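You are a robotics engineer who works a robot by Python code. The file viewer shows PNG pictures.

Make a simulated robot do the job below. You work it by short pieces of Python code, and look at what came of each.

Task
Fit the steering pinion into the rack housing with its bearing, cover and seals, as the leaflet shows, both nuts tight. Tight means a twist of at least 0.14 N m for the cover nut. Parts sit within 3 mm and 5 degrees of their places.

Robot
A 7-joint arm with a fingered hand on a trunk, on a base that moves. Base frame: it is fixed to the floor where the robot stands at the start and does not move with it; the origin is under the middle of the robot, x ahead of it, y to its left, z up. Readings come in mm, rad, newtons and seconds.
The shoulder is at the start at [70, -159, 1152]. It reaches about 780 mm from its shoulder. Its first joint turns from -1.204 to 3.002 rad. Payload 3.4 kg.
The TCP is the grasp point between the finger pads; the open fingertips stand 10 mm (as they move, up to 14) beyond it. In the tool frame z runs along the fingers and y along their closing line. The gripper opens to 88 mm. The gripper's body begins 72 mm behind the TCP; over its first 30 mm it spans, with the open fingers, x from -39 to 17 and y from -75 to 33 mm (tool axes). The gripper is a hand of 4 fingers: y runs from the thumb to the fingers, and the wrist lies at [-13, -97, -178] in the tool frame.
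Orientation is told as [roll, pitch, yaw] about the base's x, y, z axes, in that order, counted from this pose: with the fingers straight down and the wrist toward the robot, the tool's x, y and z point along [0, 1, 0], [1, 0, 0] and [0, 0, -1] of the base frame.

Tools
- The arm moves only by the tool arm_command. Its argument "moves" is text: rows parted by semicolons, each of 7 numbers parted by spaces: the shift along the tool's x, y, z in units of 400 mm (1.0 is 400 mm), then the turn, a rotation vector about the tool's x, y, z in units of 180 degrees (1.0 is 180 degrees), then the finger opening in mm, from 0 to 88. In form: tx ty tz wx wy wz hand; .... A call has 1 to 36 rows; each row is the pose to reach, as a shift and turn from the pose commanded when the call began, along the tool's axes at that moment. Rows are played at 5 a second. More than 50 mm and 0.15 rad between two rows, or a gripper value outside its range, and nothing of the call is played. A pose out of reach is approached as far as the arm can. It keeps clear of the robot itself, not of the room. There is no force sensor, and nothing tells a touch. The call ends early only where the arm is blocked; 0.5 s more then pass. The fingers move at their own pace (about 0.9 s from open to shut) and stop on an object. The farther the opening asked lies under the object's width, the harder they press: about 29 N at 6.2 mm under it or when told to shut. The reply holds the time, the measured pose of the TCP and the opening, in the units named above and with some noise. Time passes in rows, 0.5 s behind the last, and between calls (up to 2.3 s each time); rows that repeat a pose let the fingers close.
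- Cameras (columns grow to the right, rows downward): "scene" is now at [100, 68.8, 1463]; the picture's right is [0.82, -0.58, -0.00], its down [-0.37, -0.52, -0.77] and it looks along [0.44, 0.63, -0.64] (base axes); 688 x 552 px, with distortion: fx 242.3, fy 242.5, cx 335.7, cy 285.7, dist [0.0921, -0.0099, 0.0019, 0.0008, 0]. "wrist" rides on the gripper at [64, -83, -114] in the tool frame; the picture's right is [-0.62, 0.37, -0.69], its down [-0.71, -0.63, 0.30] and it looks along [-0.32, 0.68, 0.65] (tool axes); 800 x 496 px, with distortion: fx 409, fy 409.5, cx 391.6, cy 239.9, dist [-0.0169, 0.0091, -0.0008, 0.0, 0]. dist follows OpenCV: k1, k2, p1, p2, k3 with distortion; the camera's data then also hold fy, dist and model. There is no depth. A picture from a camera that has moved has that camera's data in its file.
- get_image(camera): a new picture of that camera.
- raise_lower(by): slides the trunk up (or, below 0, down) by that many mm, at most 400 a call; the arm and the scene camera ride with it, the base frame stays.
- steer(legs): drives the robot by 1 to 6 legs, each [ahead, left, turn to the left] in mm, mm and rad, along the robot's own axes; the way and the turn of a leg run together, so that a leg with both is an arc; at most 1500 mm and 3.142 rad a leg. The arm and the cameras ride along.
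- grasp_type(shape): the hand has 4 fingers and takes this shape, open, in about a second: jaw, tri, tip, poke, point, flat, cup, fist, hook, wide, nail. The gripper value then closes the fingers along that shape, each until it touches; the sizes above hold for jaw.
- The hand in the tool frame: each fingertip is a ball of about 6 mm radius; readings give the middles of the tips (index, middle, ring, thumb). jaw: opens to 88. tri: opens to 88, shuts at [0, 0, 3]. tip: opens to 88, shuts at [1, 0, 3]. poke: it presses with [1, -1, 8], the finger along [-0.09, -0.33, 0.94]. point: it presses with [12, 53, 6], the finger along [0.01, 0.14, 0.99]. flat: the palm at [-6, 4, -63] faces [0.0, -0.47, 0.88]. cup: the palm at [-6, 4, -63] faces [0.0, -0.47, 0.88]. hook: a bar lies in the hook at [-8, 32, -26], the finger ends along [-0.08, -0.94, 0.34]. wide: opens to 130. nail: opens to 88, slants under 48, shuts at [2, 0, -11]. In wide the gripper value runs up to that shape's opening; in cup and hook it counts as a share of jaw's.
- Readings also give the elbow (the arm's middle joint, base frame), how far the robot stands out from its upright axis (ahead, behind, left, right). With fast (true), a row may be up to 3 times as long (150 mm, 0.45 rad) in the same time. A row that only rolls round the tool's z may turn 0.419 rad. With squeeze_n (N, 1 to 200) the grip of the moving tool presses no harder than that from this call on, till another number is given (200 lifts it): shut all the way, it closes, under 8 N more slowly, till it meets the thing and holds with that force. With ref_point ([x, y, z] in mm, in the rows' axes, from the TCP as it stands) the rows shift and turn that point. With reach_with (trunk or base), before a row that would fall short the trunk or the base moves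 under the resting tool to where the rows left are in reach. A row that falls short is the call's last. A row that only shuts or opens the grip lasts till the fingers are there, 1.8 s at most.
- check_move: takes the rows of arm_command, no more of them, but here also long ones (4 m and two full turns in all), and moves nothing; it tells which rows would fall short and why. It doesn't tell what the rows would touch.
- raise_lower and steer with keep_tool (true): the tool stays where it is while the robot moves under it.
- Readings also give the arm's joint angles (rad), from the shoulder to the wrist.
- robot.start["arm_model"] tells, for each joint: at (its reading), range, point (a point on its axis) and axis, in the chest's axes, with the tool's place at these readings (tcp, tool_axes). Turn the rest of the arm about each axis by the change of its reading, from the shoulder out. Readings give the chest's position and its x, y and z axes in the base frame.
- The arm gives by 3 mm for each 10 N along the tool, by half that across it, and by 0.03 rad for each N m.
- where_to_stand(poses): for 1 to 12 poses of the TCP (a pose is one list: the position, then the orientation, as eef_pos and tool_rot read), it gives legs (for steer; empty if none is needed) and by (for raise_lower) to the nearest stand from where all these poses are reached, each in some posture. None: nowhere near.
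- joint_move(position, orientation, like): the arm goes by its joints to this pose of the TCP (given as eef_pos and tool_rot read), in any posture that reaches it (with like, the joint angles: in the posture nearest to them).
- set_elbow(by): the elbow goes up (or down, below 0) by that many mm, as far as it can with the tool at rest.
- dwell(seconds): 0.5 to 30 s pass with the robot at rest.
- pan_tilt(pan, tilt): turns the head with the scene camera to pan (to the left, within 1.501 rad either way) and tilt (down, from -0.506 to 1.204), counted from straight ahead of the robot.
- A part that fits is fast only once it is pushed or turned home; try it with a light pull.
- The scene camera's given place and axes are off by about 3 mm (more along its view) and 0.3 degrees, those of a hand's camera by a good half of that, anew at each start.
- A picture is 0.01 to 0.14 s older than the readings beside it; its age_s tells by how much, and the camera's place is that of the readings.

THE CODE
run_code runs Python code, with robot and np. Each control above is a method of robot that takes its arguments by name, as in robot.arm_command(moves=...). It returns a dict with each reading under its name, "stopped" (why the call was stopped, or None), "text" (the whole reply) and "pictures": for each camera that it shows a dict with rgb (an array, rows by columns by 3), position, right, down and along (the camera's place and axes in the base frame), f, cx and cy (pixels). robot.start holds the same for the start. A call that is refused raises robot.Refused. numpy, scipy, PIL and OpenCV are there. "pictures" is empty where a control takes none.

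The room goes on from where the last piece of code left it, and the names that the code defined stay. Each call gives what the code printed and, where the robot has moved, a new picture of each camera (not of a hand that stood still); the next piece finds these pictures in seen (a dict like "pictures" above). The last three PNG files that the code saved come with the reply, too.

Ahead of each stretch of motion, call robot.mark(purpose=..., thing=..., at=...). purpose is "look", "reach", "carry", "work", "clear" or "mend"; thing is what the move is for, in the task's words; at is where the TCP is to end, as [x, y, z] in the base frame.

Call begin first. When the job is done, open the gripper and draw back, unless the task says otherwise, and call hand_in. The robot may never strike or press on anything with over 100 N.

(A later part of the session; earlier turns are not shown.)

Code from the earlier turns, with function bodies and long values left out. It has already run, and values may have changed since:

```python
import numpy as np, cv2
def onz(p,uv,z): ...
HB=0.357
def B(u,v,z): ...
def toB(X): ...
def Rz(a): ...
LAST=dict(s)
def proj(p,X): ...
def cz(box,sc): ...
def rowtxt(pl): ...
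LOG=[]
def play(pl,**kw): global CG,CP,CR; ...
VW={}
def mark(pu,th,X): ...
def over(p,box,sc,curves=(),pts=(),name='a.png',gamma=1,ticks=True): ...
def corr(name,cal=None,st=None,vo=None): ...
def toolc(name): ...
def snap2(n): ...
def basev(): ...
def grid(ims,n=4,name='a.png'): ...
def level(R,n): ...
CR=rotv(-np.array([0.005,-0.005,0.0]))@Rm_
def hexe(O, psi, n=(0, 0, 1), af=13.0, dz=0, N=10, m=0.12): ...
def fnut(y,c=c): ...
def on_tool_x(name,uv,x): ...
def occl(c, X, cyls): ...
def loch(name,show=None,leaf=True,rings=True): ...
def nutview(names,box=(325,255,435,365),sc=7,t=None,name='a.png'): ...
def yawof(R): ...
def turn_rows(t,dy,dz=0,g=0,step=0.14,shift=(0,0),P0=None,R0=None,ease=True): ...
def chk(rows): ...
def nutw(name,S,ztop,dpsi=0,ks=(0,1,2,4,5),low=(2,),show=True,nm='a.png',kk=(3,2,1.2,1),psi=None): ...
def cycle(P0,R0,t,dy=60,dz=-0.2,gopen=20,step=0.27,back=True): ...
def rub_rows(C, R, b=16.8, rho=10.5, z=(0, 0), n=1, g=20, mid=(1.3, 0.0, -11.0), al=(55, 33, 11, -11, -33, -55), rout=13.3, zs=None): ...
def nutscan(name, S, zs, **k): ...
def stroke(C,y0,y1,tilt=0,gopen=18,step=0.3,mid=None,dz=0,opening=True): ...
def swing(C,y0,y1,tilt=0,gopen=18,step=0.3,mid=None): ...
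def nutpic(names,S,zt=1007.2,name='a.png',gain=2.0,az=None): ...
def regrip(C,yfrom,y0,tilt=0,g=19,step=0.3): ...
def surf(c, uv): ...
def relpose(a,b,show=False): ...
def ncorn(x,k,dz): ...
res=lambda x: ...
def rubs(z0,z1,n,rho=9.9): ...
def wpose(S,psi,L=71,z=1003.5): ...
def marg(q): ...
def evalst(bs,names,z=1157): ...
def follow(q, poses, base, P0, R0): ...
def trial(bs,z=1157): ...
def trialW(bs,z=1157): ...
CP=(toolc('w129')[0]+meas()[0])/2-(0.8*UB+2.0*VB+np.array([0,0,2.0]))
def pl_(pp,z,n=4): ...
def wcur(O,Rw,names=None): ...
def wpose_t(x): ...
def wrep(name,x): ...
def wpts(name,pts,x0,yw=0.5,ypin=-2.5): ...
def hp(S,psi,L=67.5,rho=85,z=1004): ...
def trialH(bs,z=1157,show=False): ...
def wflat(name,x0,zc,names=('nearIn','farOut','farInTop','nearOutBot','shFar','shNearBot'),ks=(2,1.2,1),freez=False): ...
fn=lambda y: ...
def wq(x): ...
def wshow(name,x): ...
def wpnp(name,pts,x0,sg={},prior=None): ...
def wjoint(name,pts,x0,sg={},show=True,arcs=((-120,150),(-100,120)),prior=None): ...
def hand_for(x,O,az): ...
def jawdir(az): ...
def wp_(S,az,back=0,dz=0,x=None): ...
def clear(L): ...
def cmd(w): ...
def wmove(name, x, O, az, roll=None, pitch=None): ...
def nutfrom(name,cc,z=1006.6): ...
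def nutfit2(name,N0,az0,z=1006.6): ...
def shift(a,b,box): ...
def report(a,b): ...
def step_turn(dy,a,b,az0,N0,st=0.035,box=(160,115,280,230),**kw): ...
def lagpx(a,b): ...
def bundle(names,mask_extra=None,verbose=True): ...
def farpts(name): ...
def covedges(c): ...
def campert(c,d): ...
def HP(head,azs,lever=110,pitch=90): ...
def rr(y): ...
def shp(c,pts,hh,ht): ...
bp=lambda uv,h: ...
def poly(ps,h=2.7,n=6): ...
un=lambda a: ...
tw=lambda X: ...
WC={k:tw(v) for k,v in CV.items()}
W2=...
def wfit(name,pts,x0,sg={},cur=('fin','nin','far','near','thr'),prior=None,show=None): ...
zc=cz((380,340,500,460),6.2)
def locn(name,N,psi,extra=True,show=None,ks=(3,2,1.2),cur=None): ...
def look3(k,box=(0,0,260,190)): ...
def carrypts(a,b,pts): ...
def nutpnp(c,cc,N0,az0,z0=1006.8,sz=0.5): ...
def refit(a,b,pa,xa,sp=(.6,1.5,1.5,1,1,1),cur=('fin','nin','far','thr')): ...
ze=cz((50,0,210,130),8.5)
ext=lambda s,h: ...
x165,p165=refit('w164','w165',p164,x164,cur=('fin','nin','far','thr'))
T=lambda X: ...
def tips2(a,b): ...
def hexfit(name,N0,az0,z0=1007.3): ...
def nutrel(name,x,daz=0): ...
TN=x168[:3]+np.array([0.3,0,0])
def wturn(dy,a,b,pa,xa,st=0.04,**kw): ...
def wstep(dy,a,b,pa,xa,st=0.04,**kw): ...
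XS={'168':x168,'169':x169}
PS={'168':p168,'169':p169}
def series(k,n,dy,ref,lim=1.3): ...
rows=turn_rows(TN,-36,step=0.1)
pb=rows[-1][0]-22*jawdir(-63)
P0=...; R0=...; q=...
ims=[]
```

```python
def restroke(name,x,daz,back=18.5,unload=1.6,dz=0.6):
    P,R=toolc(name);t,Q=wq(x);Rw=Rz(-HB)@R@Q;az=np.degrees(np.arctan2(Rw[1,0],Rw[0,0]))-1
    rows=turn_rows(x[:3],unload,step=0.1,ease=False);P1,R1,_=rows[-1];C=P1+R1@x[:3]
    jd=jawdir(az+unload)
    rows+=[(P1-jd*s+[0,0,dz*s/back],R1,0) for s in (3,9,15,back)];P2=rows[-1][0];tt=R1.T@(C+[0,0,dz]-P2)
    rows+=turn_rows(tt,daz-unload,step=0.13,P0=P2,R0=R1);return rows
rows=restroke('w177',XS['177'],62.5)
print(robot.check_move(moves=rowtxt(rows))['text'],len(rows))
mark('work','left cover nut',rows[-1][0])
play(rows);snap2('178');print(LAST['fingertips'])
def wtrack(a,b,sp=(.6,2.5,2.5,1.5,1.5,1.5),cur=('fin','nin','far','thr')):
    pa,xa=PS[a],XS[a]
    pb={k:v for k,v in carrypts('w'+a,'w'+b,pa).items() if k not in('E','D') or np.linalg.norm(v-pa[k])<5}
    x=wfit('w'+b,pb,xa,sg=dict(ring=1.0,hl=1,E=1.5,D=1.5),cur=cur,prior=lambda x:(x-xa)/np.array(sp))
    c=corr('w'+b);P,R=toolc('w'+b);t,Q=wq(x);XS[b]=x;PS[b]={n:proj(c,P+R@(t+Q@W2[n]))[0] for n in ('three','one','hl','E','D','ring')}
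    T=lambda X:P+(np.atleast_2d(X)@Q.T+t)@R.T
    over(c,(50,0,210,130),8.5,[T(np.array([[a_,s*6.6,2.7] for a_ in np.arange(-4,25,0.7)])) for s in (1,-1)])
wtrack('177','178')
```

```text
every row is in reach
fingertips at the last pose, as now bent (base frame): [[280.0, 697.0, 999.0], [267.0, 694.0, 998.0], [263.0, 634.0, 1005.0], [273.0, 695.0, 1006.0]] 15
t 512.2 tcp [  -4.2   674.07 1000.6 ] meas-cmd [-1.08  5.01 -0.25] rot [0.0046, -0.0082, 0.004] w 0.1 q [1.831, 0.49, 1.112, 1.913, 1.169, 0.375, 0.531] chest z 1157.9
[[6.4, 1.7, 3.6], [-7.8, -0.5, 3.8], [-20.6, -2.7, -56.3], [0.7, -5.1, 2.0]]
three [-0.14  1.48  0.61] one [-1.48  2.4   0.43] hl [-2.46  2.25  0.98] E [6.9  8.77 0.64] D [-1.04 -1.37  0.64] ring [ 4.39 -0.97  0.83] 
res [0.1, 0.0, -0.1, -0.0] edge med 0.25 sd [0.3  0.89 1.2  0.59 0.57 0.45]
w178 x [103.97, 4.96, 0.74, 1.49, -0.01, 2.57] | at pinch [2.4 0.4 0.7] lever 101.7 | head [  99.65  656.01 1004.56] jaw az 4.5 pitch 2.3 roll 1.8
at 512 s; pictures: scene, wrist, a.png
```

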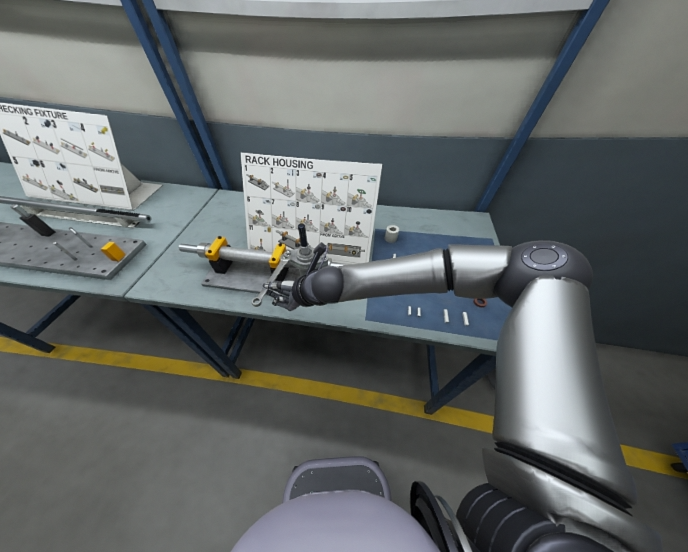

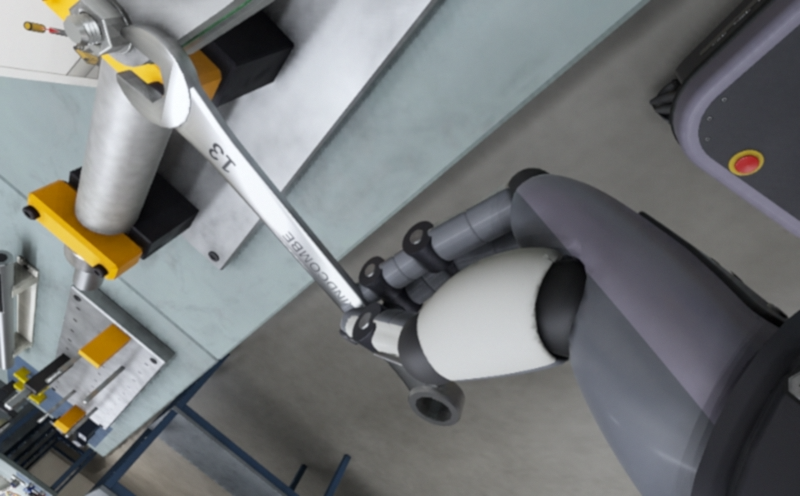

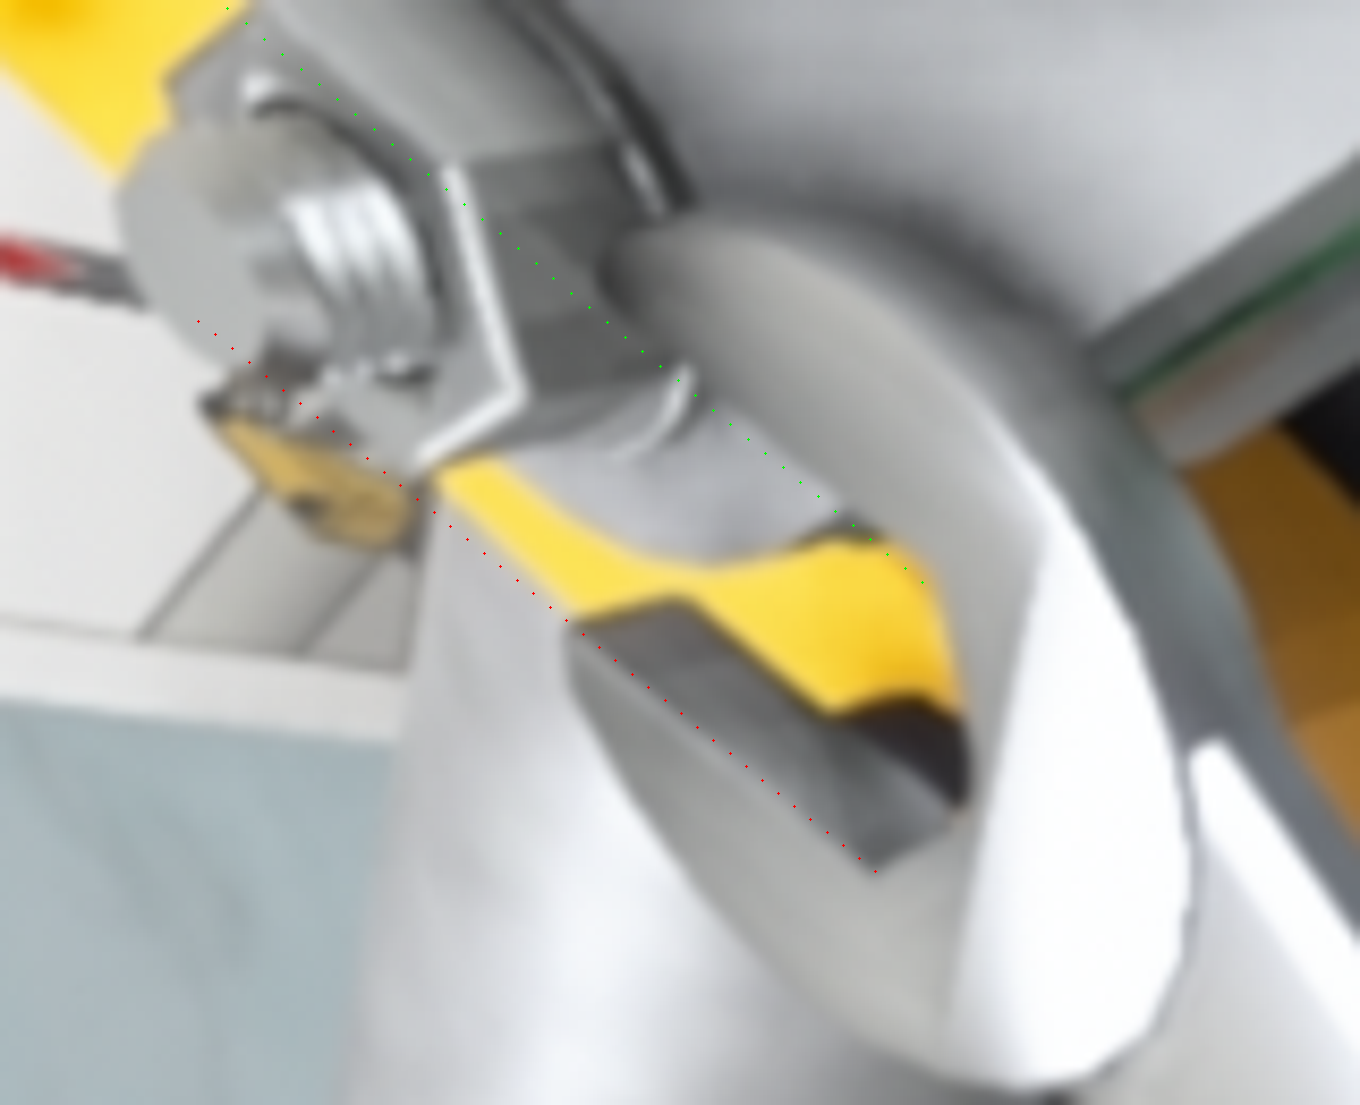

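```python
PS['165']=p165;XS['165']=x165
pb=carrypts('w165','w178',p165);pb.update(fi=ze(928,577),ni=ze(876,875))
x=wfit('w178',pb,XS['178'],sg=dict(ring=1.0,hl=1,E=1.5,D=1.5,fi=1),cur=('fin','nin','far','thr'))
def keepw(b,x):
    c=corr('w'+b);P,R=toolc('w'+b);t,Q=wq(x);XS[b]=x;PS[b]={n:proj(c,P+R@(t+Q@W2[n]))[0] for n in ('three','one','hl','E','D','ring')}
keepw('178',x)
def nutjaw(b,cc,N0,az0,zs=(1006.7,1007.5)):
    c=corr('w'+b);P,R=toolc('w'+b);t,Q=wq(XS[b]);out=[]
    for zz in zs:
        yn=nutpnp(c,cc,N0,az0,z0=zz,sz=0.05);print('   nut in jaw frame',Q.T@(R.T@(B(*yn[:3])-P)-t));out.append(yn)
    return out
ys=nutjaw('178',{120:ze(418,465),180:ze(526,402),240:ze(455,162),0:ze(163,85)},(119,657),3)
print('stud top',toB(onz(corr('w178'),ze(190,262),1012.4)),toB(onz(corr('w165'),ze(208,368),1012.4)))
```

```text
three [ 5.1  -1.26  0.98] one [ 4.87 -1.3   0.98] hl [ 6.15 -0.5   1.  ] E [ 3.1  -1.33  0.93] D [ 2.8  -0.25  0.88] ring [3.69 3.43 0.98] 
res [-0.1, 0.1, -0.3, -0.1, -0.1, 0.0, -0.0, -0.0, -0.0, -0.2, 0.2, 0.1, 0.1, -0.4, 0.2, 0.1] edge med 0.37 sd [0.1  0.32 0.43 0.34 0.26 0.22]
w178 x [104.65, 6.98, 3.19, 3.21, -1.74, 4.85] | at pinch [ 2.4 -1.6 -0.2] lever 102.7 | head [ 100.9   658.15 1002.47] jaw az 6.2 pitch -0.0 roll 0.1
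nut [ 119.43  657.44 1006.7     2.39    7.41] res [-0.   0.7 -0.4 -0.2 -0.1 -0.   0.6 -0.4  0.   0. ]
   nut in jaw frame [18.35 -2.72  4.24]
nut [ 118.65  656.54 1007.5     2.41    7.36] res [-0.   0.7 -0.4 -0.2 -0.1 -0.1  0.5 -0.4 -0.  -0.2]
   nut in jaw frame [17.47 -3.54  5.04]
stud top [ 119.32  656.99 1012.4 ] [ 119.64  657.42 1012.4 ]
at 512 s; pictures: none, as the robot has not moved
```

```python
NLn=B(119.15,657.1,1004.0);AZ=3.4
w1=wmove('w178',XS['178'],NLn-16.5*jawdir(AZ-1),AZ);w2=wmove('w178',XS['178'],NLn-7*jawdir(AZ-1),AZ)
mark('work','left cover nut',w2[0])
play([w1,w1]+[(w1[0]+(w2[0]-w1[0])*s,w2[1],0) for s in (0.25,0.62,1)]);snap2('179');print(LAST['fingertips'])
wtrack('178','179')
```

```text
t 513.7 tcp [  10.72  679.17 1000.9 ] meas-cmd [ 1.92  6.31 -1.48] rot [0.0045, -0.0063, 0.0045] w 0.1 q [1.815, 0.473, 1.136, 1.881, 1.133, 0.41, 0.592] chest z 1157.9
[[6.4, 1.7, 3.6], [-8.2, 1.7, 2.4], [-20.6, -2.7, -56.3], [-0.3, -3.6, 2.1]]
three [ 3.42 -2.84  0.81] one [ 4.94 -3.95  0.81] hl [nan nan nan] E [7.98 1.55 0.81] D [ 3.19 -2.32  0.9 ] ring [6.9  7.83 0.98] 
res [1.2, -0.7, -0.6, 0.5, 0.2, 0.8, -0.1, -0.2] edge med 0.35 sd [0.18 0.54 0.72 0.54 0.4  0.34]
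w179 x [104.23, 8.93, 2.22, 4.0, -3.18, 7.01] | at pinch [ 2.4 -3.4 -3.9] lever 102.8 | head [ 109.75  656.56 1001.36] jaw az 5.1 pitch -2.4 roll -0.5
at 514 s; pictures: scene, wrist, a.png
```

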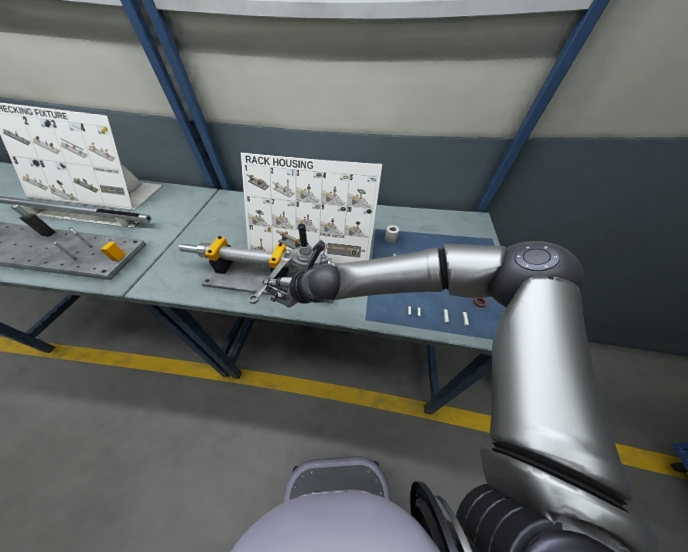

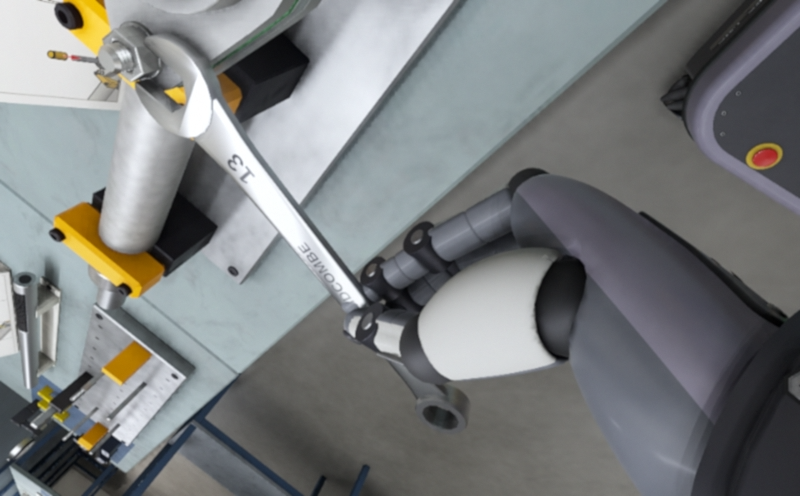

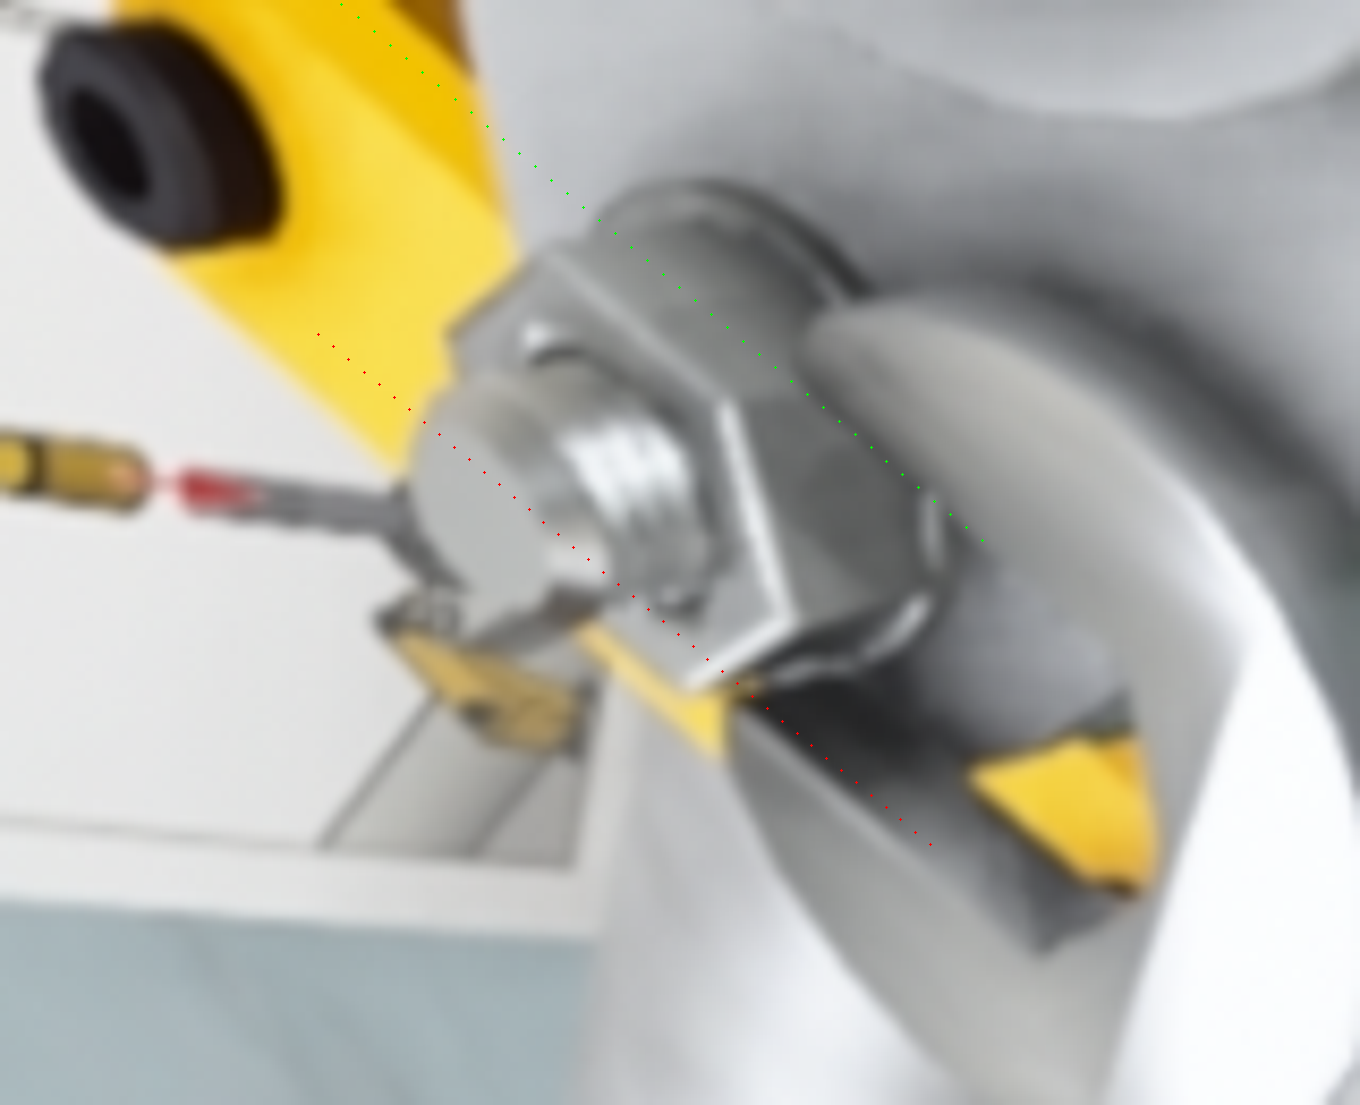

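```python
c=corr('w179');over(c,(110,20,290,200),6.5)
grid([over(c,(270,215,390,335),6.2,name=None,gamma=1.6),over(c,(380,340,500,460),6.2,name=None,gamma=0.7)],2,name='b.png')
```

```text
at 514 s; pictures: a.png, b.png
```

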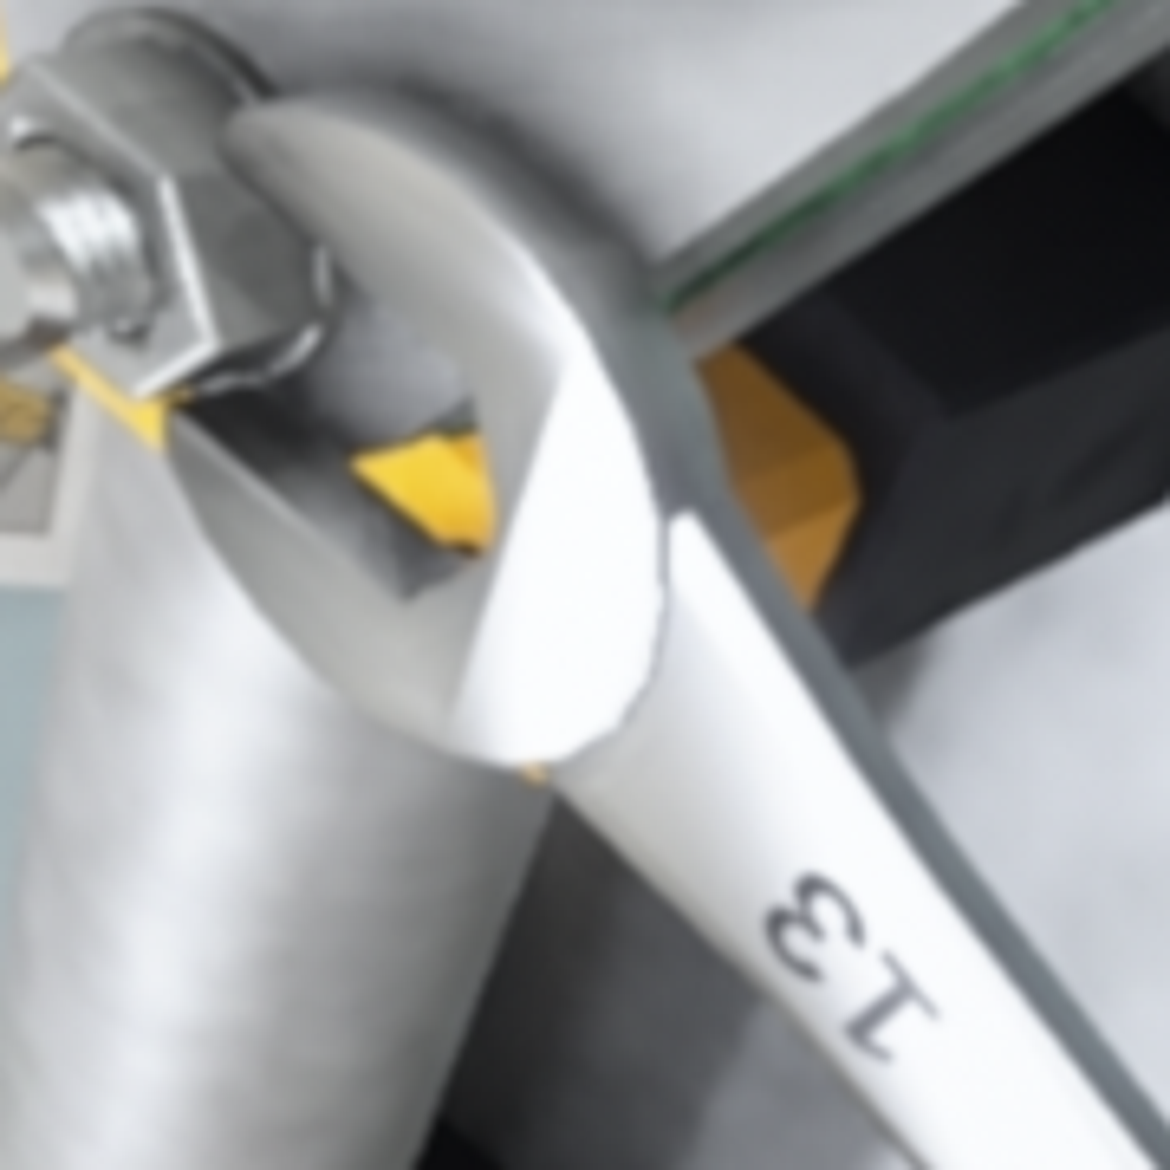

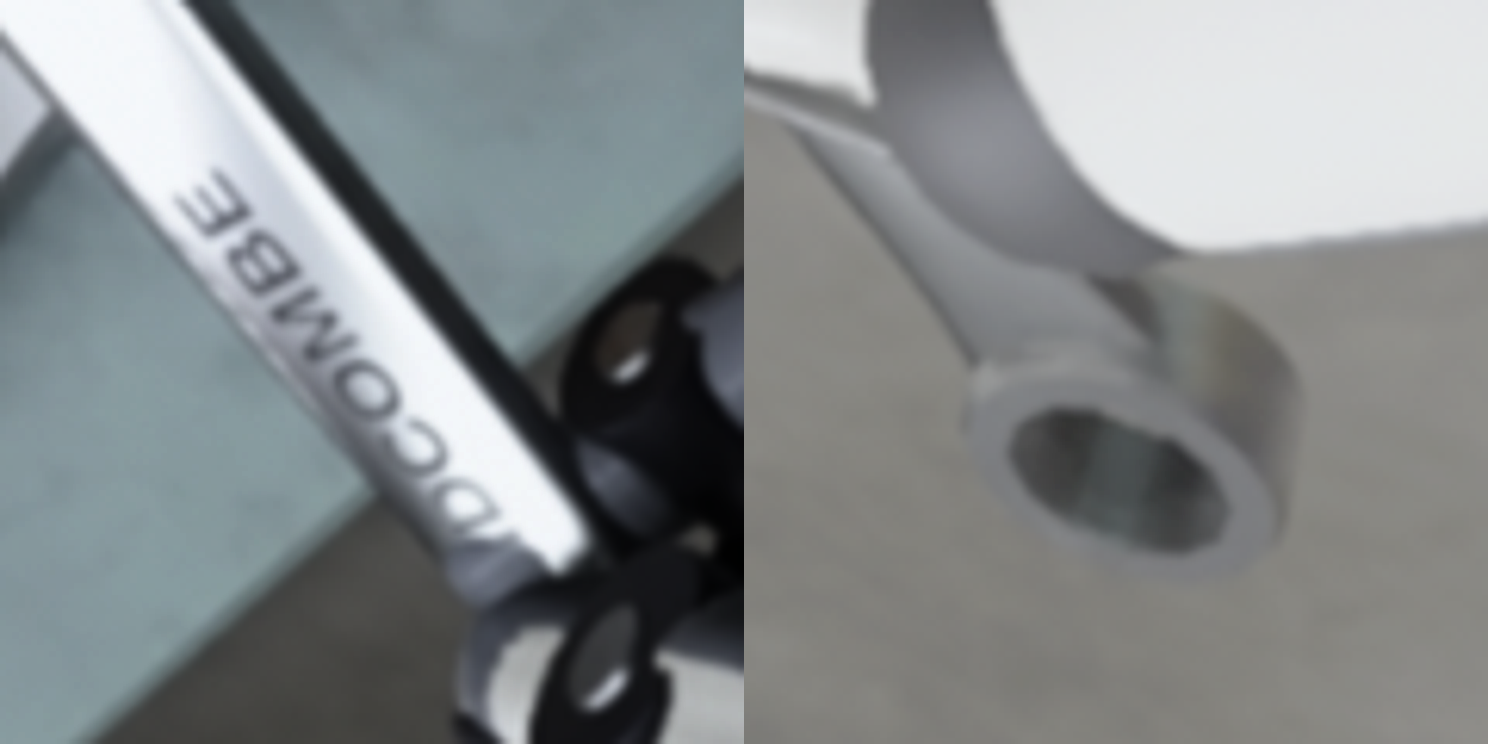

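```python
zf=cz((110,20,290,200),6.5);zg=cz((270,215,390,335),6.2)
pb=dict(three=zf(815,925),one=zf(892,1018),hl=zf(688,517),ni=zf(407,602),fi=zf(468,378),E=zg(215,207),D=zg(470,505),ring=zc(1120-744,480))
x=wfit('w179',pb,XS['178']-[6,0,0,0,0,0],sg=dict(ring=1.0,hl=1,E=1.,D=1.,fi=2),cur=('fin','nin','far'));keepw('179',x)
ys=nutjaw('179',{120:ze(686,690),180:ze(797,622),240:ze(728,397),300:ze(548,252),0:ze(445,335)},(119,657),3)
c=corr('w179');print('washer',[toB(onz(c,ze(*uv),1000.5)).round(1).tolist() for uv in [(835,300),(933,520),(915,610),(830,672),(700,192)]])
```

```text
res [0.4, 0.6, -0.6, -0.8, 0.2, 0.3, -0.2, 0.2, 0.0, 0.0, 0.8, -0.0, -1.0, -0.8, 0.2, 0.2] edge med 0.23 sd [0.14 0.47 0.61 0.61 0.31 0.28]
w179 x [98.46, 7.24, -0.39, 4.67, 0.13, 4.61] | at pinch [ 2.4 -0.5 -0.5] lever 96.4 | head [ 103.45  655.42 1002.73] jaw az 1.8 pitch 0.1 roll -1.2
nut [ 117.89  656.57 1006.7     2.66    7.34] res [ 0.1  0.5 -0.6  0.  -0.1  0.   0.2 -0.5  0.4 -0.  -0.  -0.3]
   nut in jaw frame [14.5   0.76  3.86]
nut [ 117.17  655.71 1007.5     2.67    7.28] res [ 0.1  0.6 -0.6  0.1 -0.1  0.   0.2 -0.6  0.3 -0.1 -0.  -0.5]
   nut in jaw frame [13.76 -0.05  4.68]
washer [[116.5, 649.2, 1000.5], [111.1, 653.9, 1000.5], [111.0, 658.0, 1000.5], [113.7, 663.5, 1000.5], [122.2, 649.7, 1000.5]]
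at 514 s; pictures: none, as the robot has not moved
```

```python
jd=jawdir(2.0);jl=np.cross([0,0,1],jd);AZ=3.2
P,R=toolc('w179');H=P+R@XS['179'][:3]
w1=wmove('w179',XS['179'],H-2.0*jd+0.3*jl+[0,0,2.2],AZ);w2=wmove('w179',XS['179'],H+5*jd+0.4*jl+[0,0,2.2],AZ)
mark('mend','left cover nut',w2[0])
play([(CP-2*jd,CR,0),w1,w1]+[(w1[0]+(w2[0]-w1[0])*s,w2[1],0) for s in (0.3,0.65,1)]);snap2('180');print(LAST['fingertips'])
wtrack('179','180')
```

```text
t 515.6 tcp [  12.33  678.04 1005.  ] meas-cmd [-1.07  6.85  0.42] rot [0.0042, -0.0059, 0.0049] w 0.1 q [1.847, 0.468, 1.103, 1.861, 1.236, 0.365, 0.497] chest z 1158.4
[[6.4, 1.7, 3.6], [-8.2, 1.7, 2.4], [-20.6, -2.7, -56.3], [1.0, -4.3, 1.8]]
three [1.15 3.02 0.71] one [ 5.24 -0.91  0.97] hl [ 6.62 -0.66  1.  ] E [2.97 0.08 0.95] D [1.73 0.47 0.97] ring [-1.73  3.15  0.98] 
res [-0.2, -0.2, -0.0, -0.0, -0.0, -0.1, -0.0, -0.0, 0.2, -0.1] edge med 0.26 sd [0.11 0.39 0.51 0.39 0.29 0.24]
w180 x [97.6, 9.58, -1.0, 2.77, 0.51, 5.87] | at pinch [ 2.4 -0.2 -0.4] lever 95.7 | head [ 107.82  656.19 1003.33] jaw az 2.6 pitch -1.1 roll 0.6
at 516 s; pictures: scene, wrist, a.png
```

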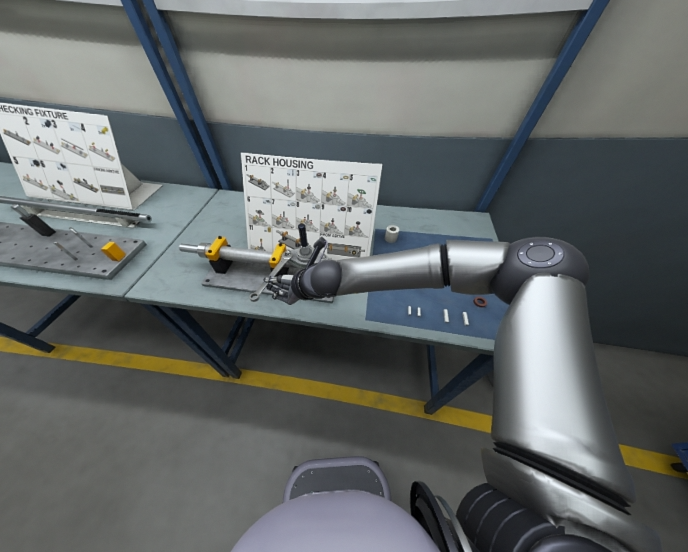

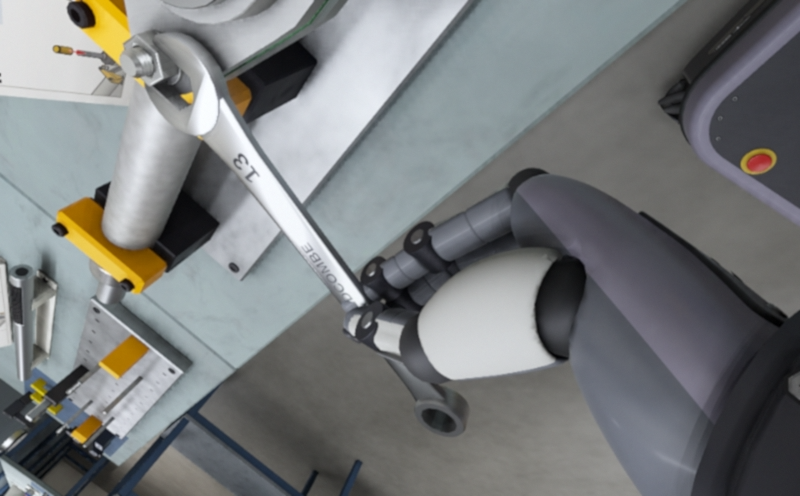

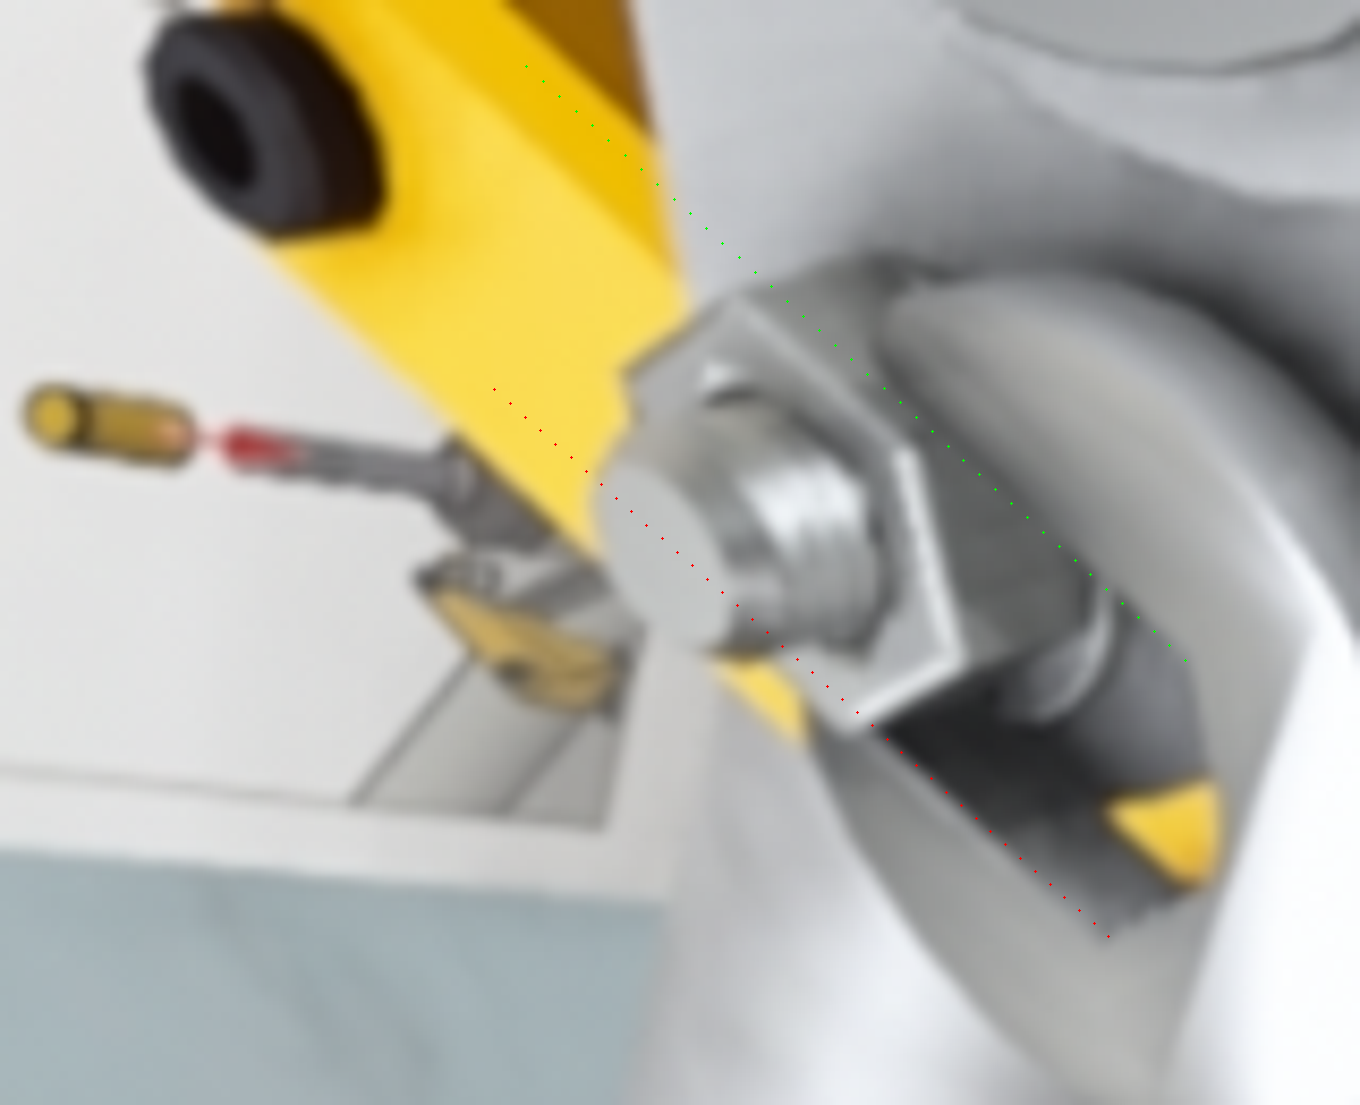

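```python
ys=nutjaw('180',{120:ze(852,730),180:ze(963,665),240:ze(910,452),300:ze(735,298),0:ze(620,375)},(119,657),3)
P,R=toolc('w180');t,Q=wq(XS['180']);v=[Q.T@(R.T@(B(*y_[:3])-P)-t) for y_ in ys];s=v[0][1]/(v[0][1]-v[1][1]);v0=v[0]+(v[1]-v[0])*s;print(v0)
d=(v0[0]-0.3)*jawdir(2.4)
mark('work','left cover nut',CP+d)
play([(CP+d*s,CR,0) for s in (0.2,0.5,0.8,1)]);snap2('181');print(LAST['fingertips'])
wtrack('180','181');over(corr('w181'),(90,10,250,140),8.5)
```

```text
nut [ 118.83  657.05 1006.7     2.33    7.38] res [-0.3  0.3 -0.2  0.4 -0.2 -0.4  0.  -0.2  0.6 -0.  -0.  -0.1]
   nut in jaw frame [10.96  0.34  3.61]
nut [ 118.19  656.21 1007.5     2.33    7.33] res [-0.3  0.4 -0.2  0.4 -0.1 -0.4 -0.  -0.3  0.6 -0.  -0.  -0.3]
   nut in jaw frame [10.26 -0.47  4.39]
[10.66  0.    3.94]
t 516.8 tcp [  24.69  677.7  1003.4 ] meas-cmd [ 0.93  6.07 -1.18] rot [0.0031, -0.0077, 0.0009] w 0.1 q [1.852, 0.461, 1.098, 1.82, 1.326, 0.349, 0.405] chest z 1156.4
[[6.4, 1.7, 3.6], [-6.5, 1.6, 3.6], [-20.6, -2.7, -56.3], [-0.3, -4.1, 1.8]]
three [-4.28 -2.64  0.82] one [-2.87 -3.36  0.85] hl [-12.79 -30.08   0.83] E [1.65 1.53 0.93] D [1.05 0.8  0.97] ring [5.9  7.36 0.98] 
res [0.2, -1.2, -0.6, 0.2, 3.4, 11.1, -0.5, -0.3, 0.3, 0.7, 0.1, -0.0] edge med 0.36 sd [0.13 0.49 0.64 0.62 0.31 0.26]
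w181 x [98.94, 5.06, -6.47, 2.5, 0.47, 5.63] | at pinch [ 2.4 -4.5 -5.9] lever 97.0 | head [ 121.14  650.66 1007.7 ] jaw az 2.6 pitch -0.9 roll 0.9
at 517 s; pictures: scene, wrist, a.png
```

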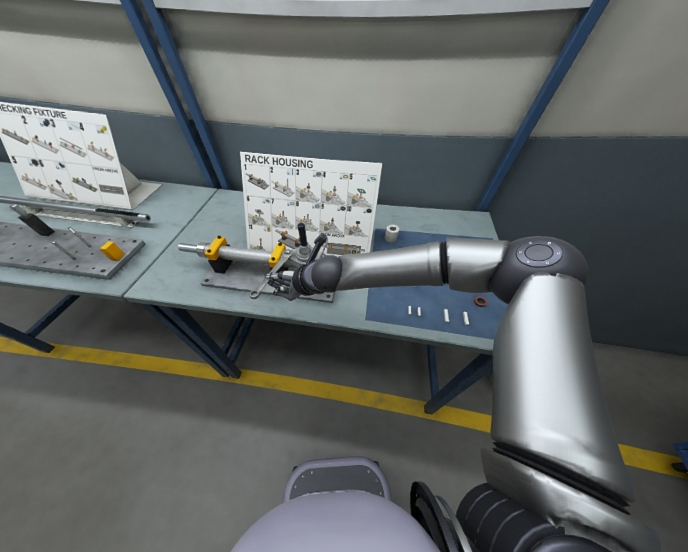

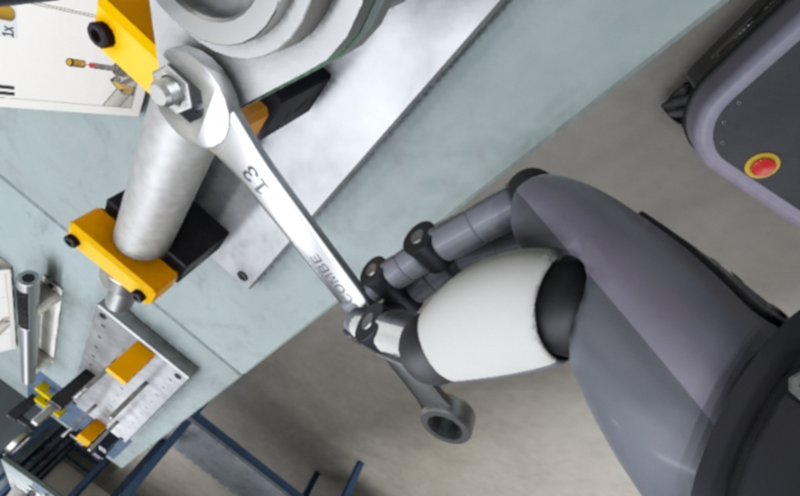

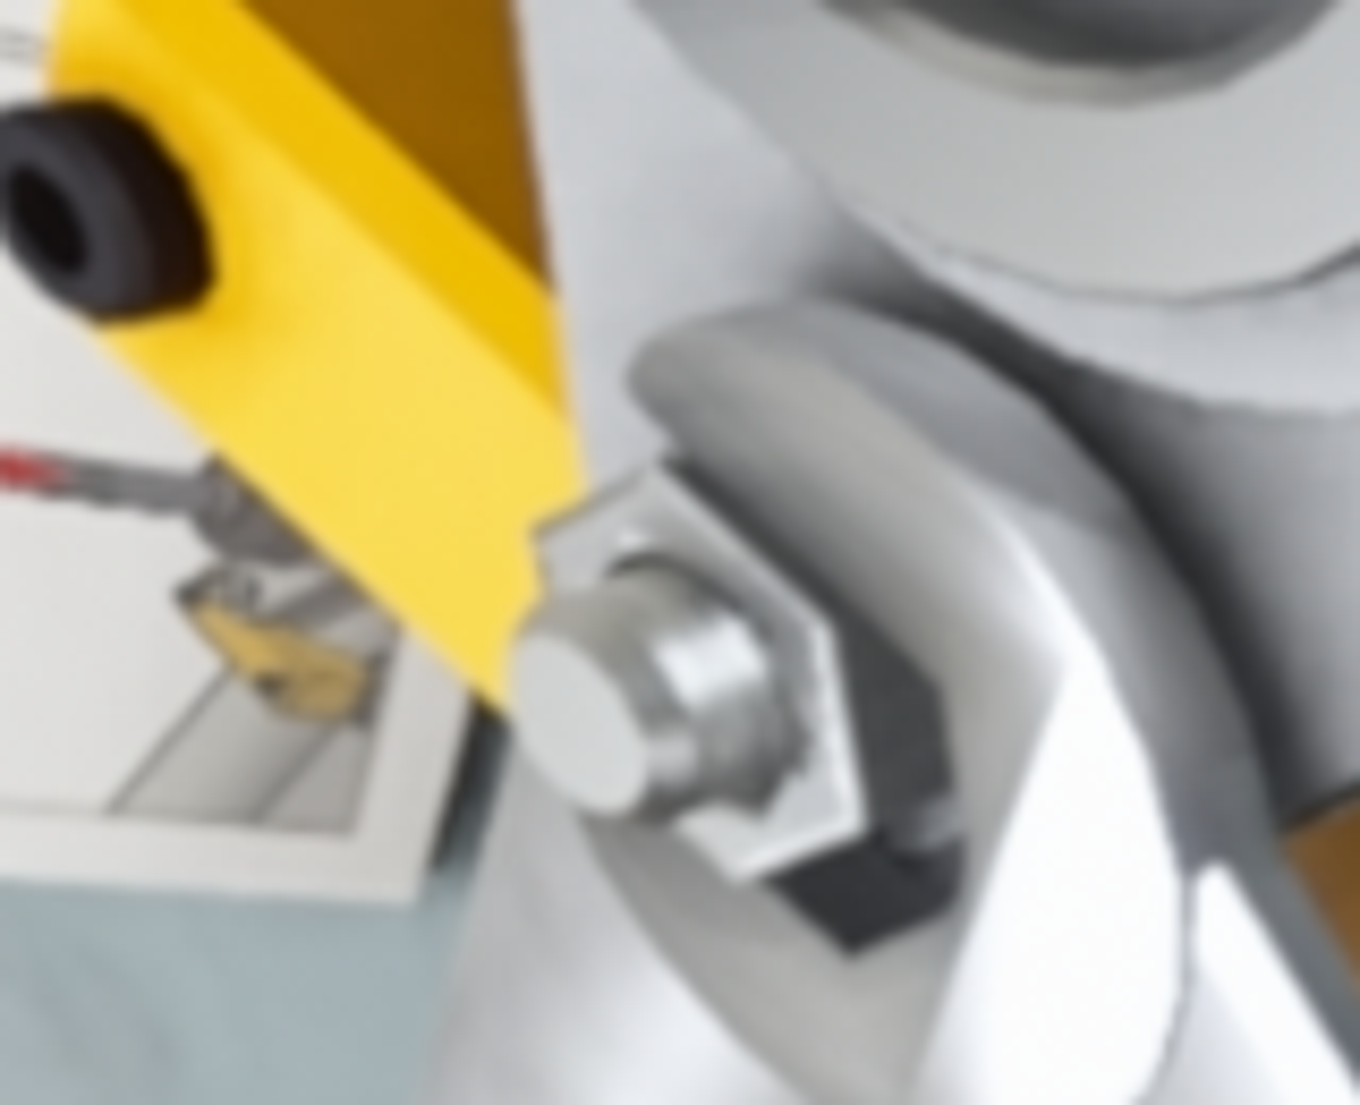

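```python
def tmatch(a,b,uv,r=(14,14,14,14),s=26):
    A=cv2.cvtColor(VW[a]['rgb'],cv2.COLOR_RGB2GRAY).astype(np.float32);Bm=cv2.cvtColor(VW[b]['rgb'],cv2.COLOR_RGB2GRAY).astype(np.float32)
    A=cv2.GaussianBlur(A,(0,0),0.8)-cv2.GaussianBlur(A,(0,0),3);Bm=cv2.GaussianBlur(Bm,(0,0),0.8)-cv2.GaussianBlur(Bm,(0,0),3)
    x0,y0=int(round(uv[0])),int(round(uv[1]));T=A[y0-r[1]:y0+r[3],x0-r[0]:x0+r[2]];S=Bm[y0-r[1]-s:y0+r[3]+s,x0-r[0]-s:x0+r[2]+s]
    m=cv2.matchTemplate(S,T,cv2.TM_CCOEFF_NORMED);j,i=np.unravel_index(m.argmax(),m.shape)
    if min(i,j)==0 or i==m.shape[1]-1 or j==m.shape[0]-1: return np.array([0,0,0.])
    dx=0.5*(m[j,i-1]-m[j,i+1])/(m[j,i-1]-2*m[j,i]+m[j,i+1]);dy=0.5*(m[j-1,i]-m[j+1,i])/(m[j-1,i]-2*m[j,i]+m[j+1,i])
    return np.array([i+dx-s,j+dy-s,m.max()])
def wtrack(a,b,sp=(5,4,4,2,2,2),cur=('fin','nin','far','thr'),box=(90,10,250,140),verbose=False):
    pa,xa=PS[a],XS[a];pb={}
    for n,r in dict(three=(9,9,9,9),one=(9,9,9,9),hl=(7,7,7,7),E=(6,6,6,6),ring=(24,12,24,20)).items():
        s=tmatch('w'+a,'w'+b,pa[n],r)
        if verbose: print(n,s.round(2),end=' ')
        if s[2]>0.72: pb[n]=pa[n]+s[:2]
    x=wfit('w'+b,pb,xa,sg=dict(ring=1.0,hl=1,E=1.5,D=1.5),cur=cur,prior=lambda x:(x-xa)/np.array(sp));keepw(b,x)
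    c=corr('w'+b);P,R=toolc('w'+b);t,Q=wq(x);T=lambda X:P+(np.atleast_2d(X)@Q.T+t)@R.T
    if box: over(c,box,8.5,[T(np.array([[a_,s*6.6,2.7] for a_ in np.arange(-4,25,0.7)])) for s in (1,-1)]+[T(WC['far'])])
wtrack('180','181',verbose=True)
zh=cz((90,10,250,140),8.5)
ys=nutjaw('181',{120:zh(737,885),180:zh(866,828),240:zh(830,632),300:zh(655,460),0:zh(533,532)},(119,657),3)
```

```text
three [ 9.84 12.3   0.97] one [ 9.73 12.01  0.97] hl [10.84 13.82  0.99] E [ 8.76 10.86  0.95] ring [5.6  7.44 0.89] res [0.1, -0.4, 0.1, -0.1, 0.2, -0.5, 0.1, 0.2, -0.2, 0.2] edge med 0.17 sd [0.09 0.44 0.57 0.37 0.3  0.24]
w181 x [92.95, 7.36, -3.53, 2.58, 1.71, 5.18] | at pinch [ 2.4 -0.9 -1. ] lever 91.0 | head [ 116.04  654.55 1004.75] jaw az 1.4 pitch -0.4 roll 0.7
nut [ 120.67  656.92 1006.7    -0.07    7.49] res [ 0.3 -0.3 -0.2  0.7 -0.3 -0.8  0.2  0.7  0.  -0.3  0.   0.4]
   nut in jaw frame [4.66 2.24 2.03]
nut [ 120.13  656.08 1007.5    -0.07    7.44] res [ 0.3 -0.2 -0.2  0.7 -0.2 -0.8  0.2  0.7 -0.  -0.4  0.   0.2]
   nut in jaw frame [4.09 1.4  2.81]
at 517 s; pictures: a.png
```

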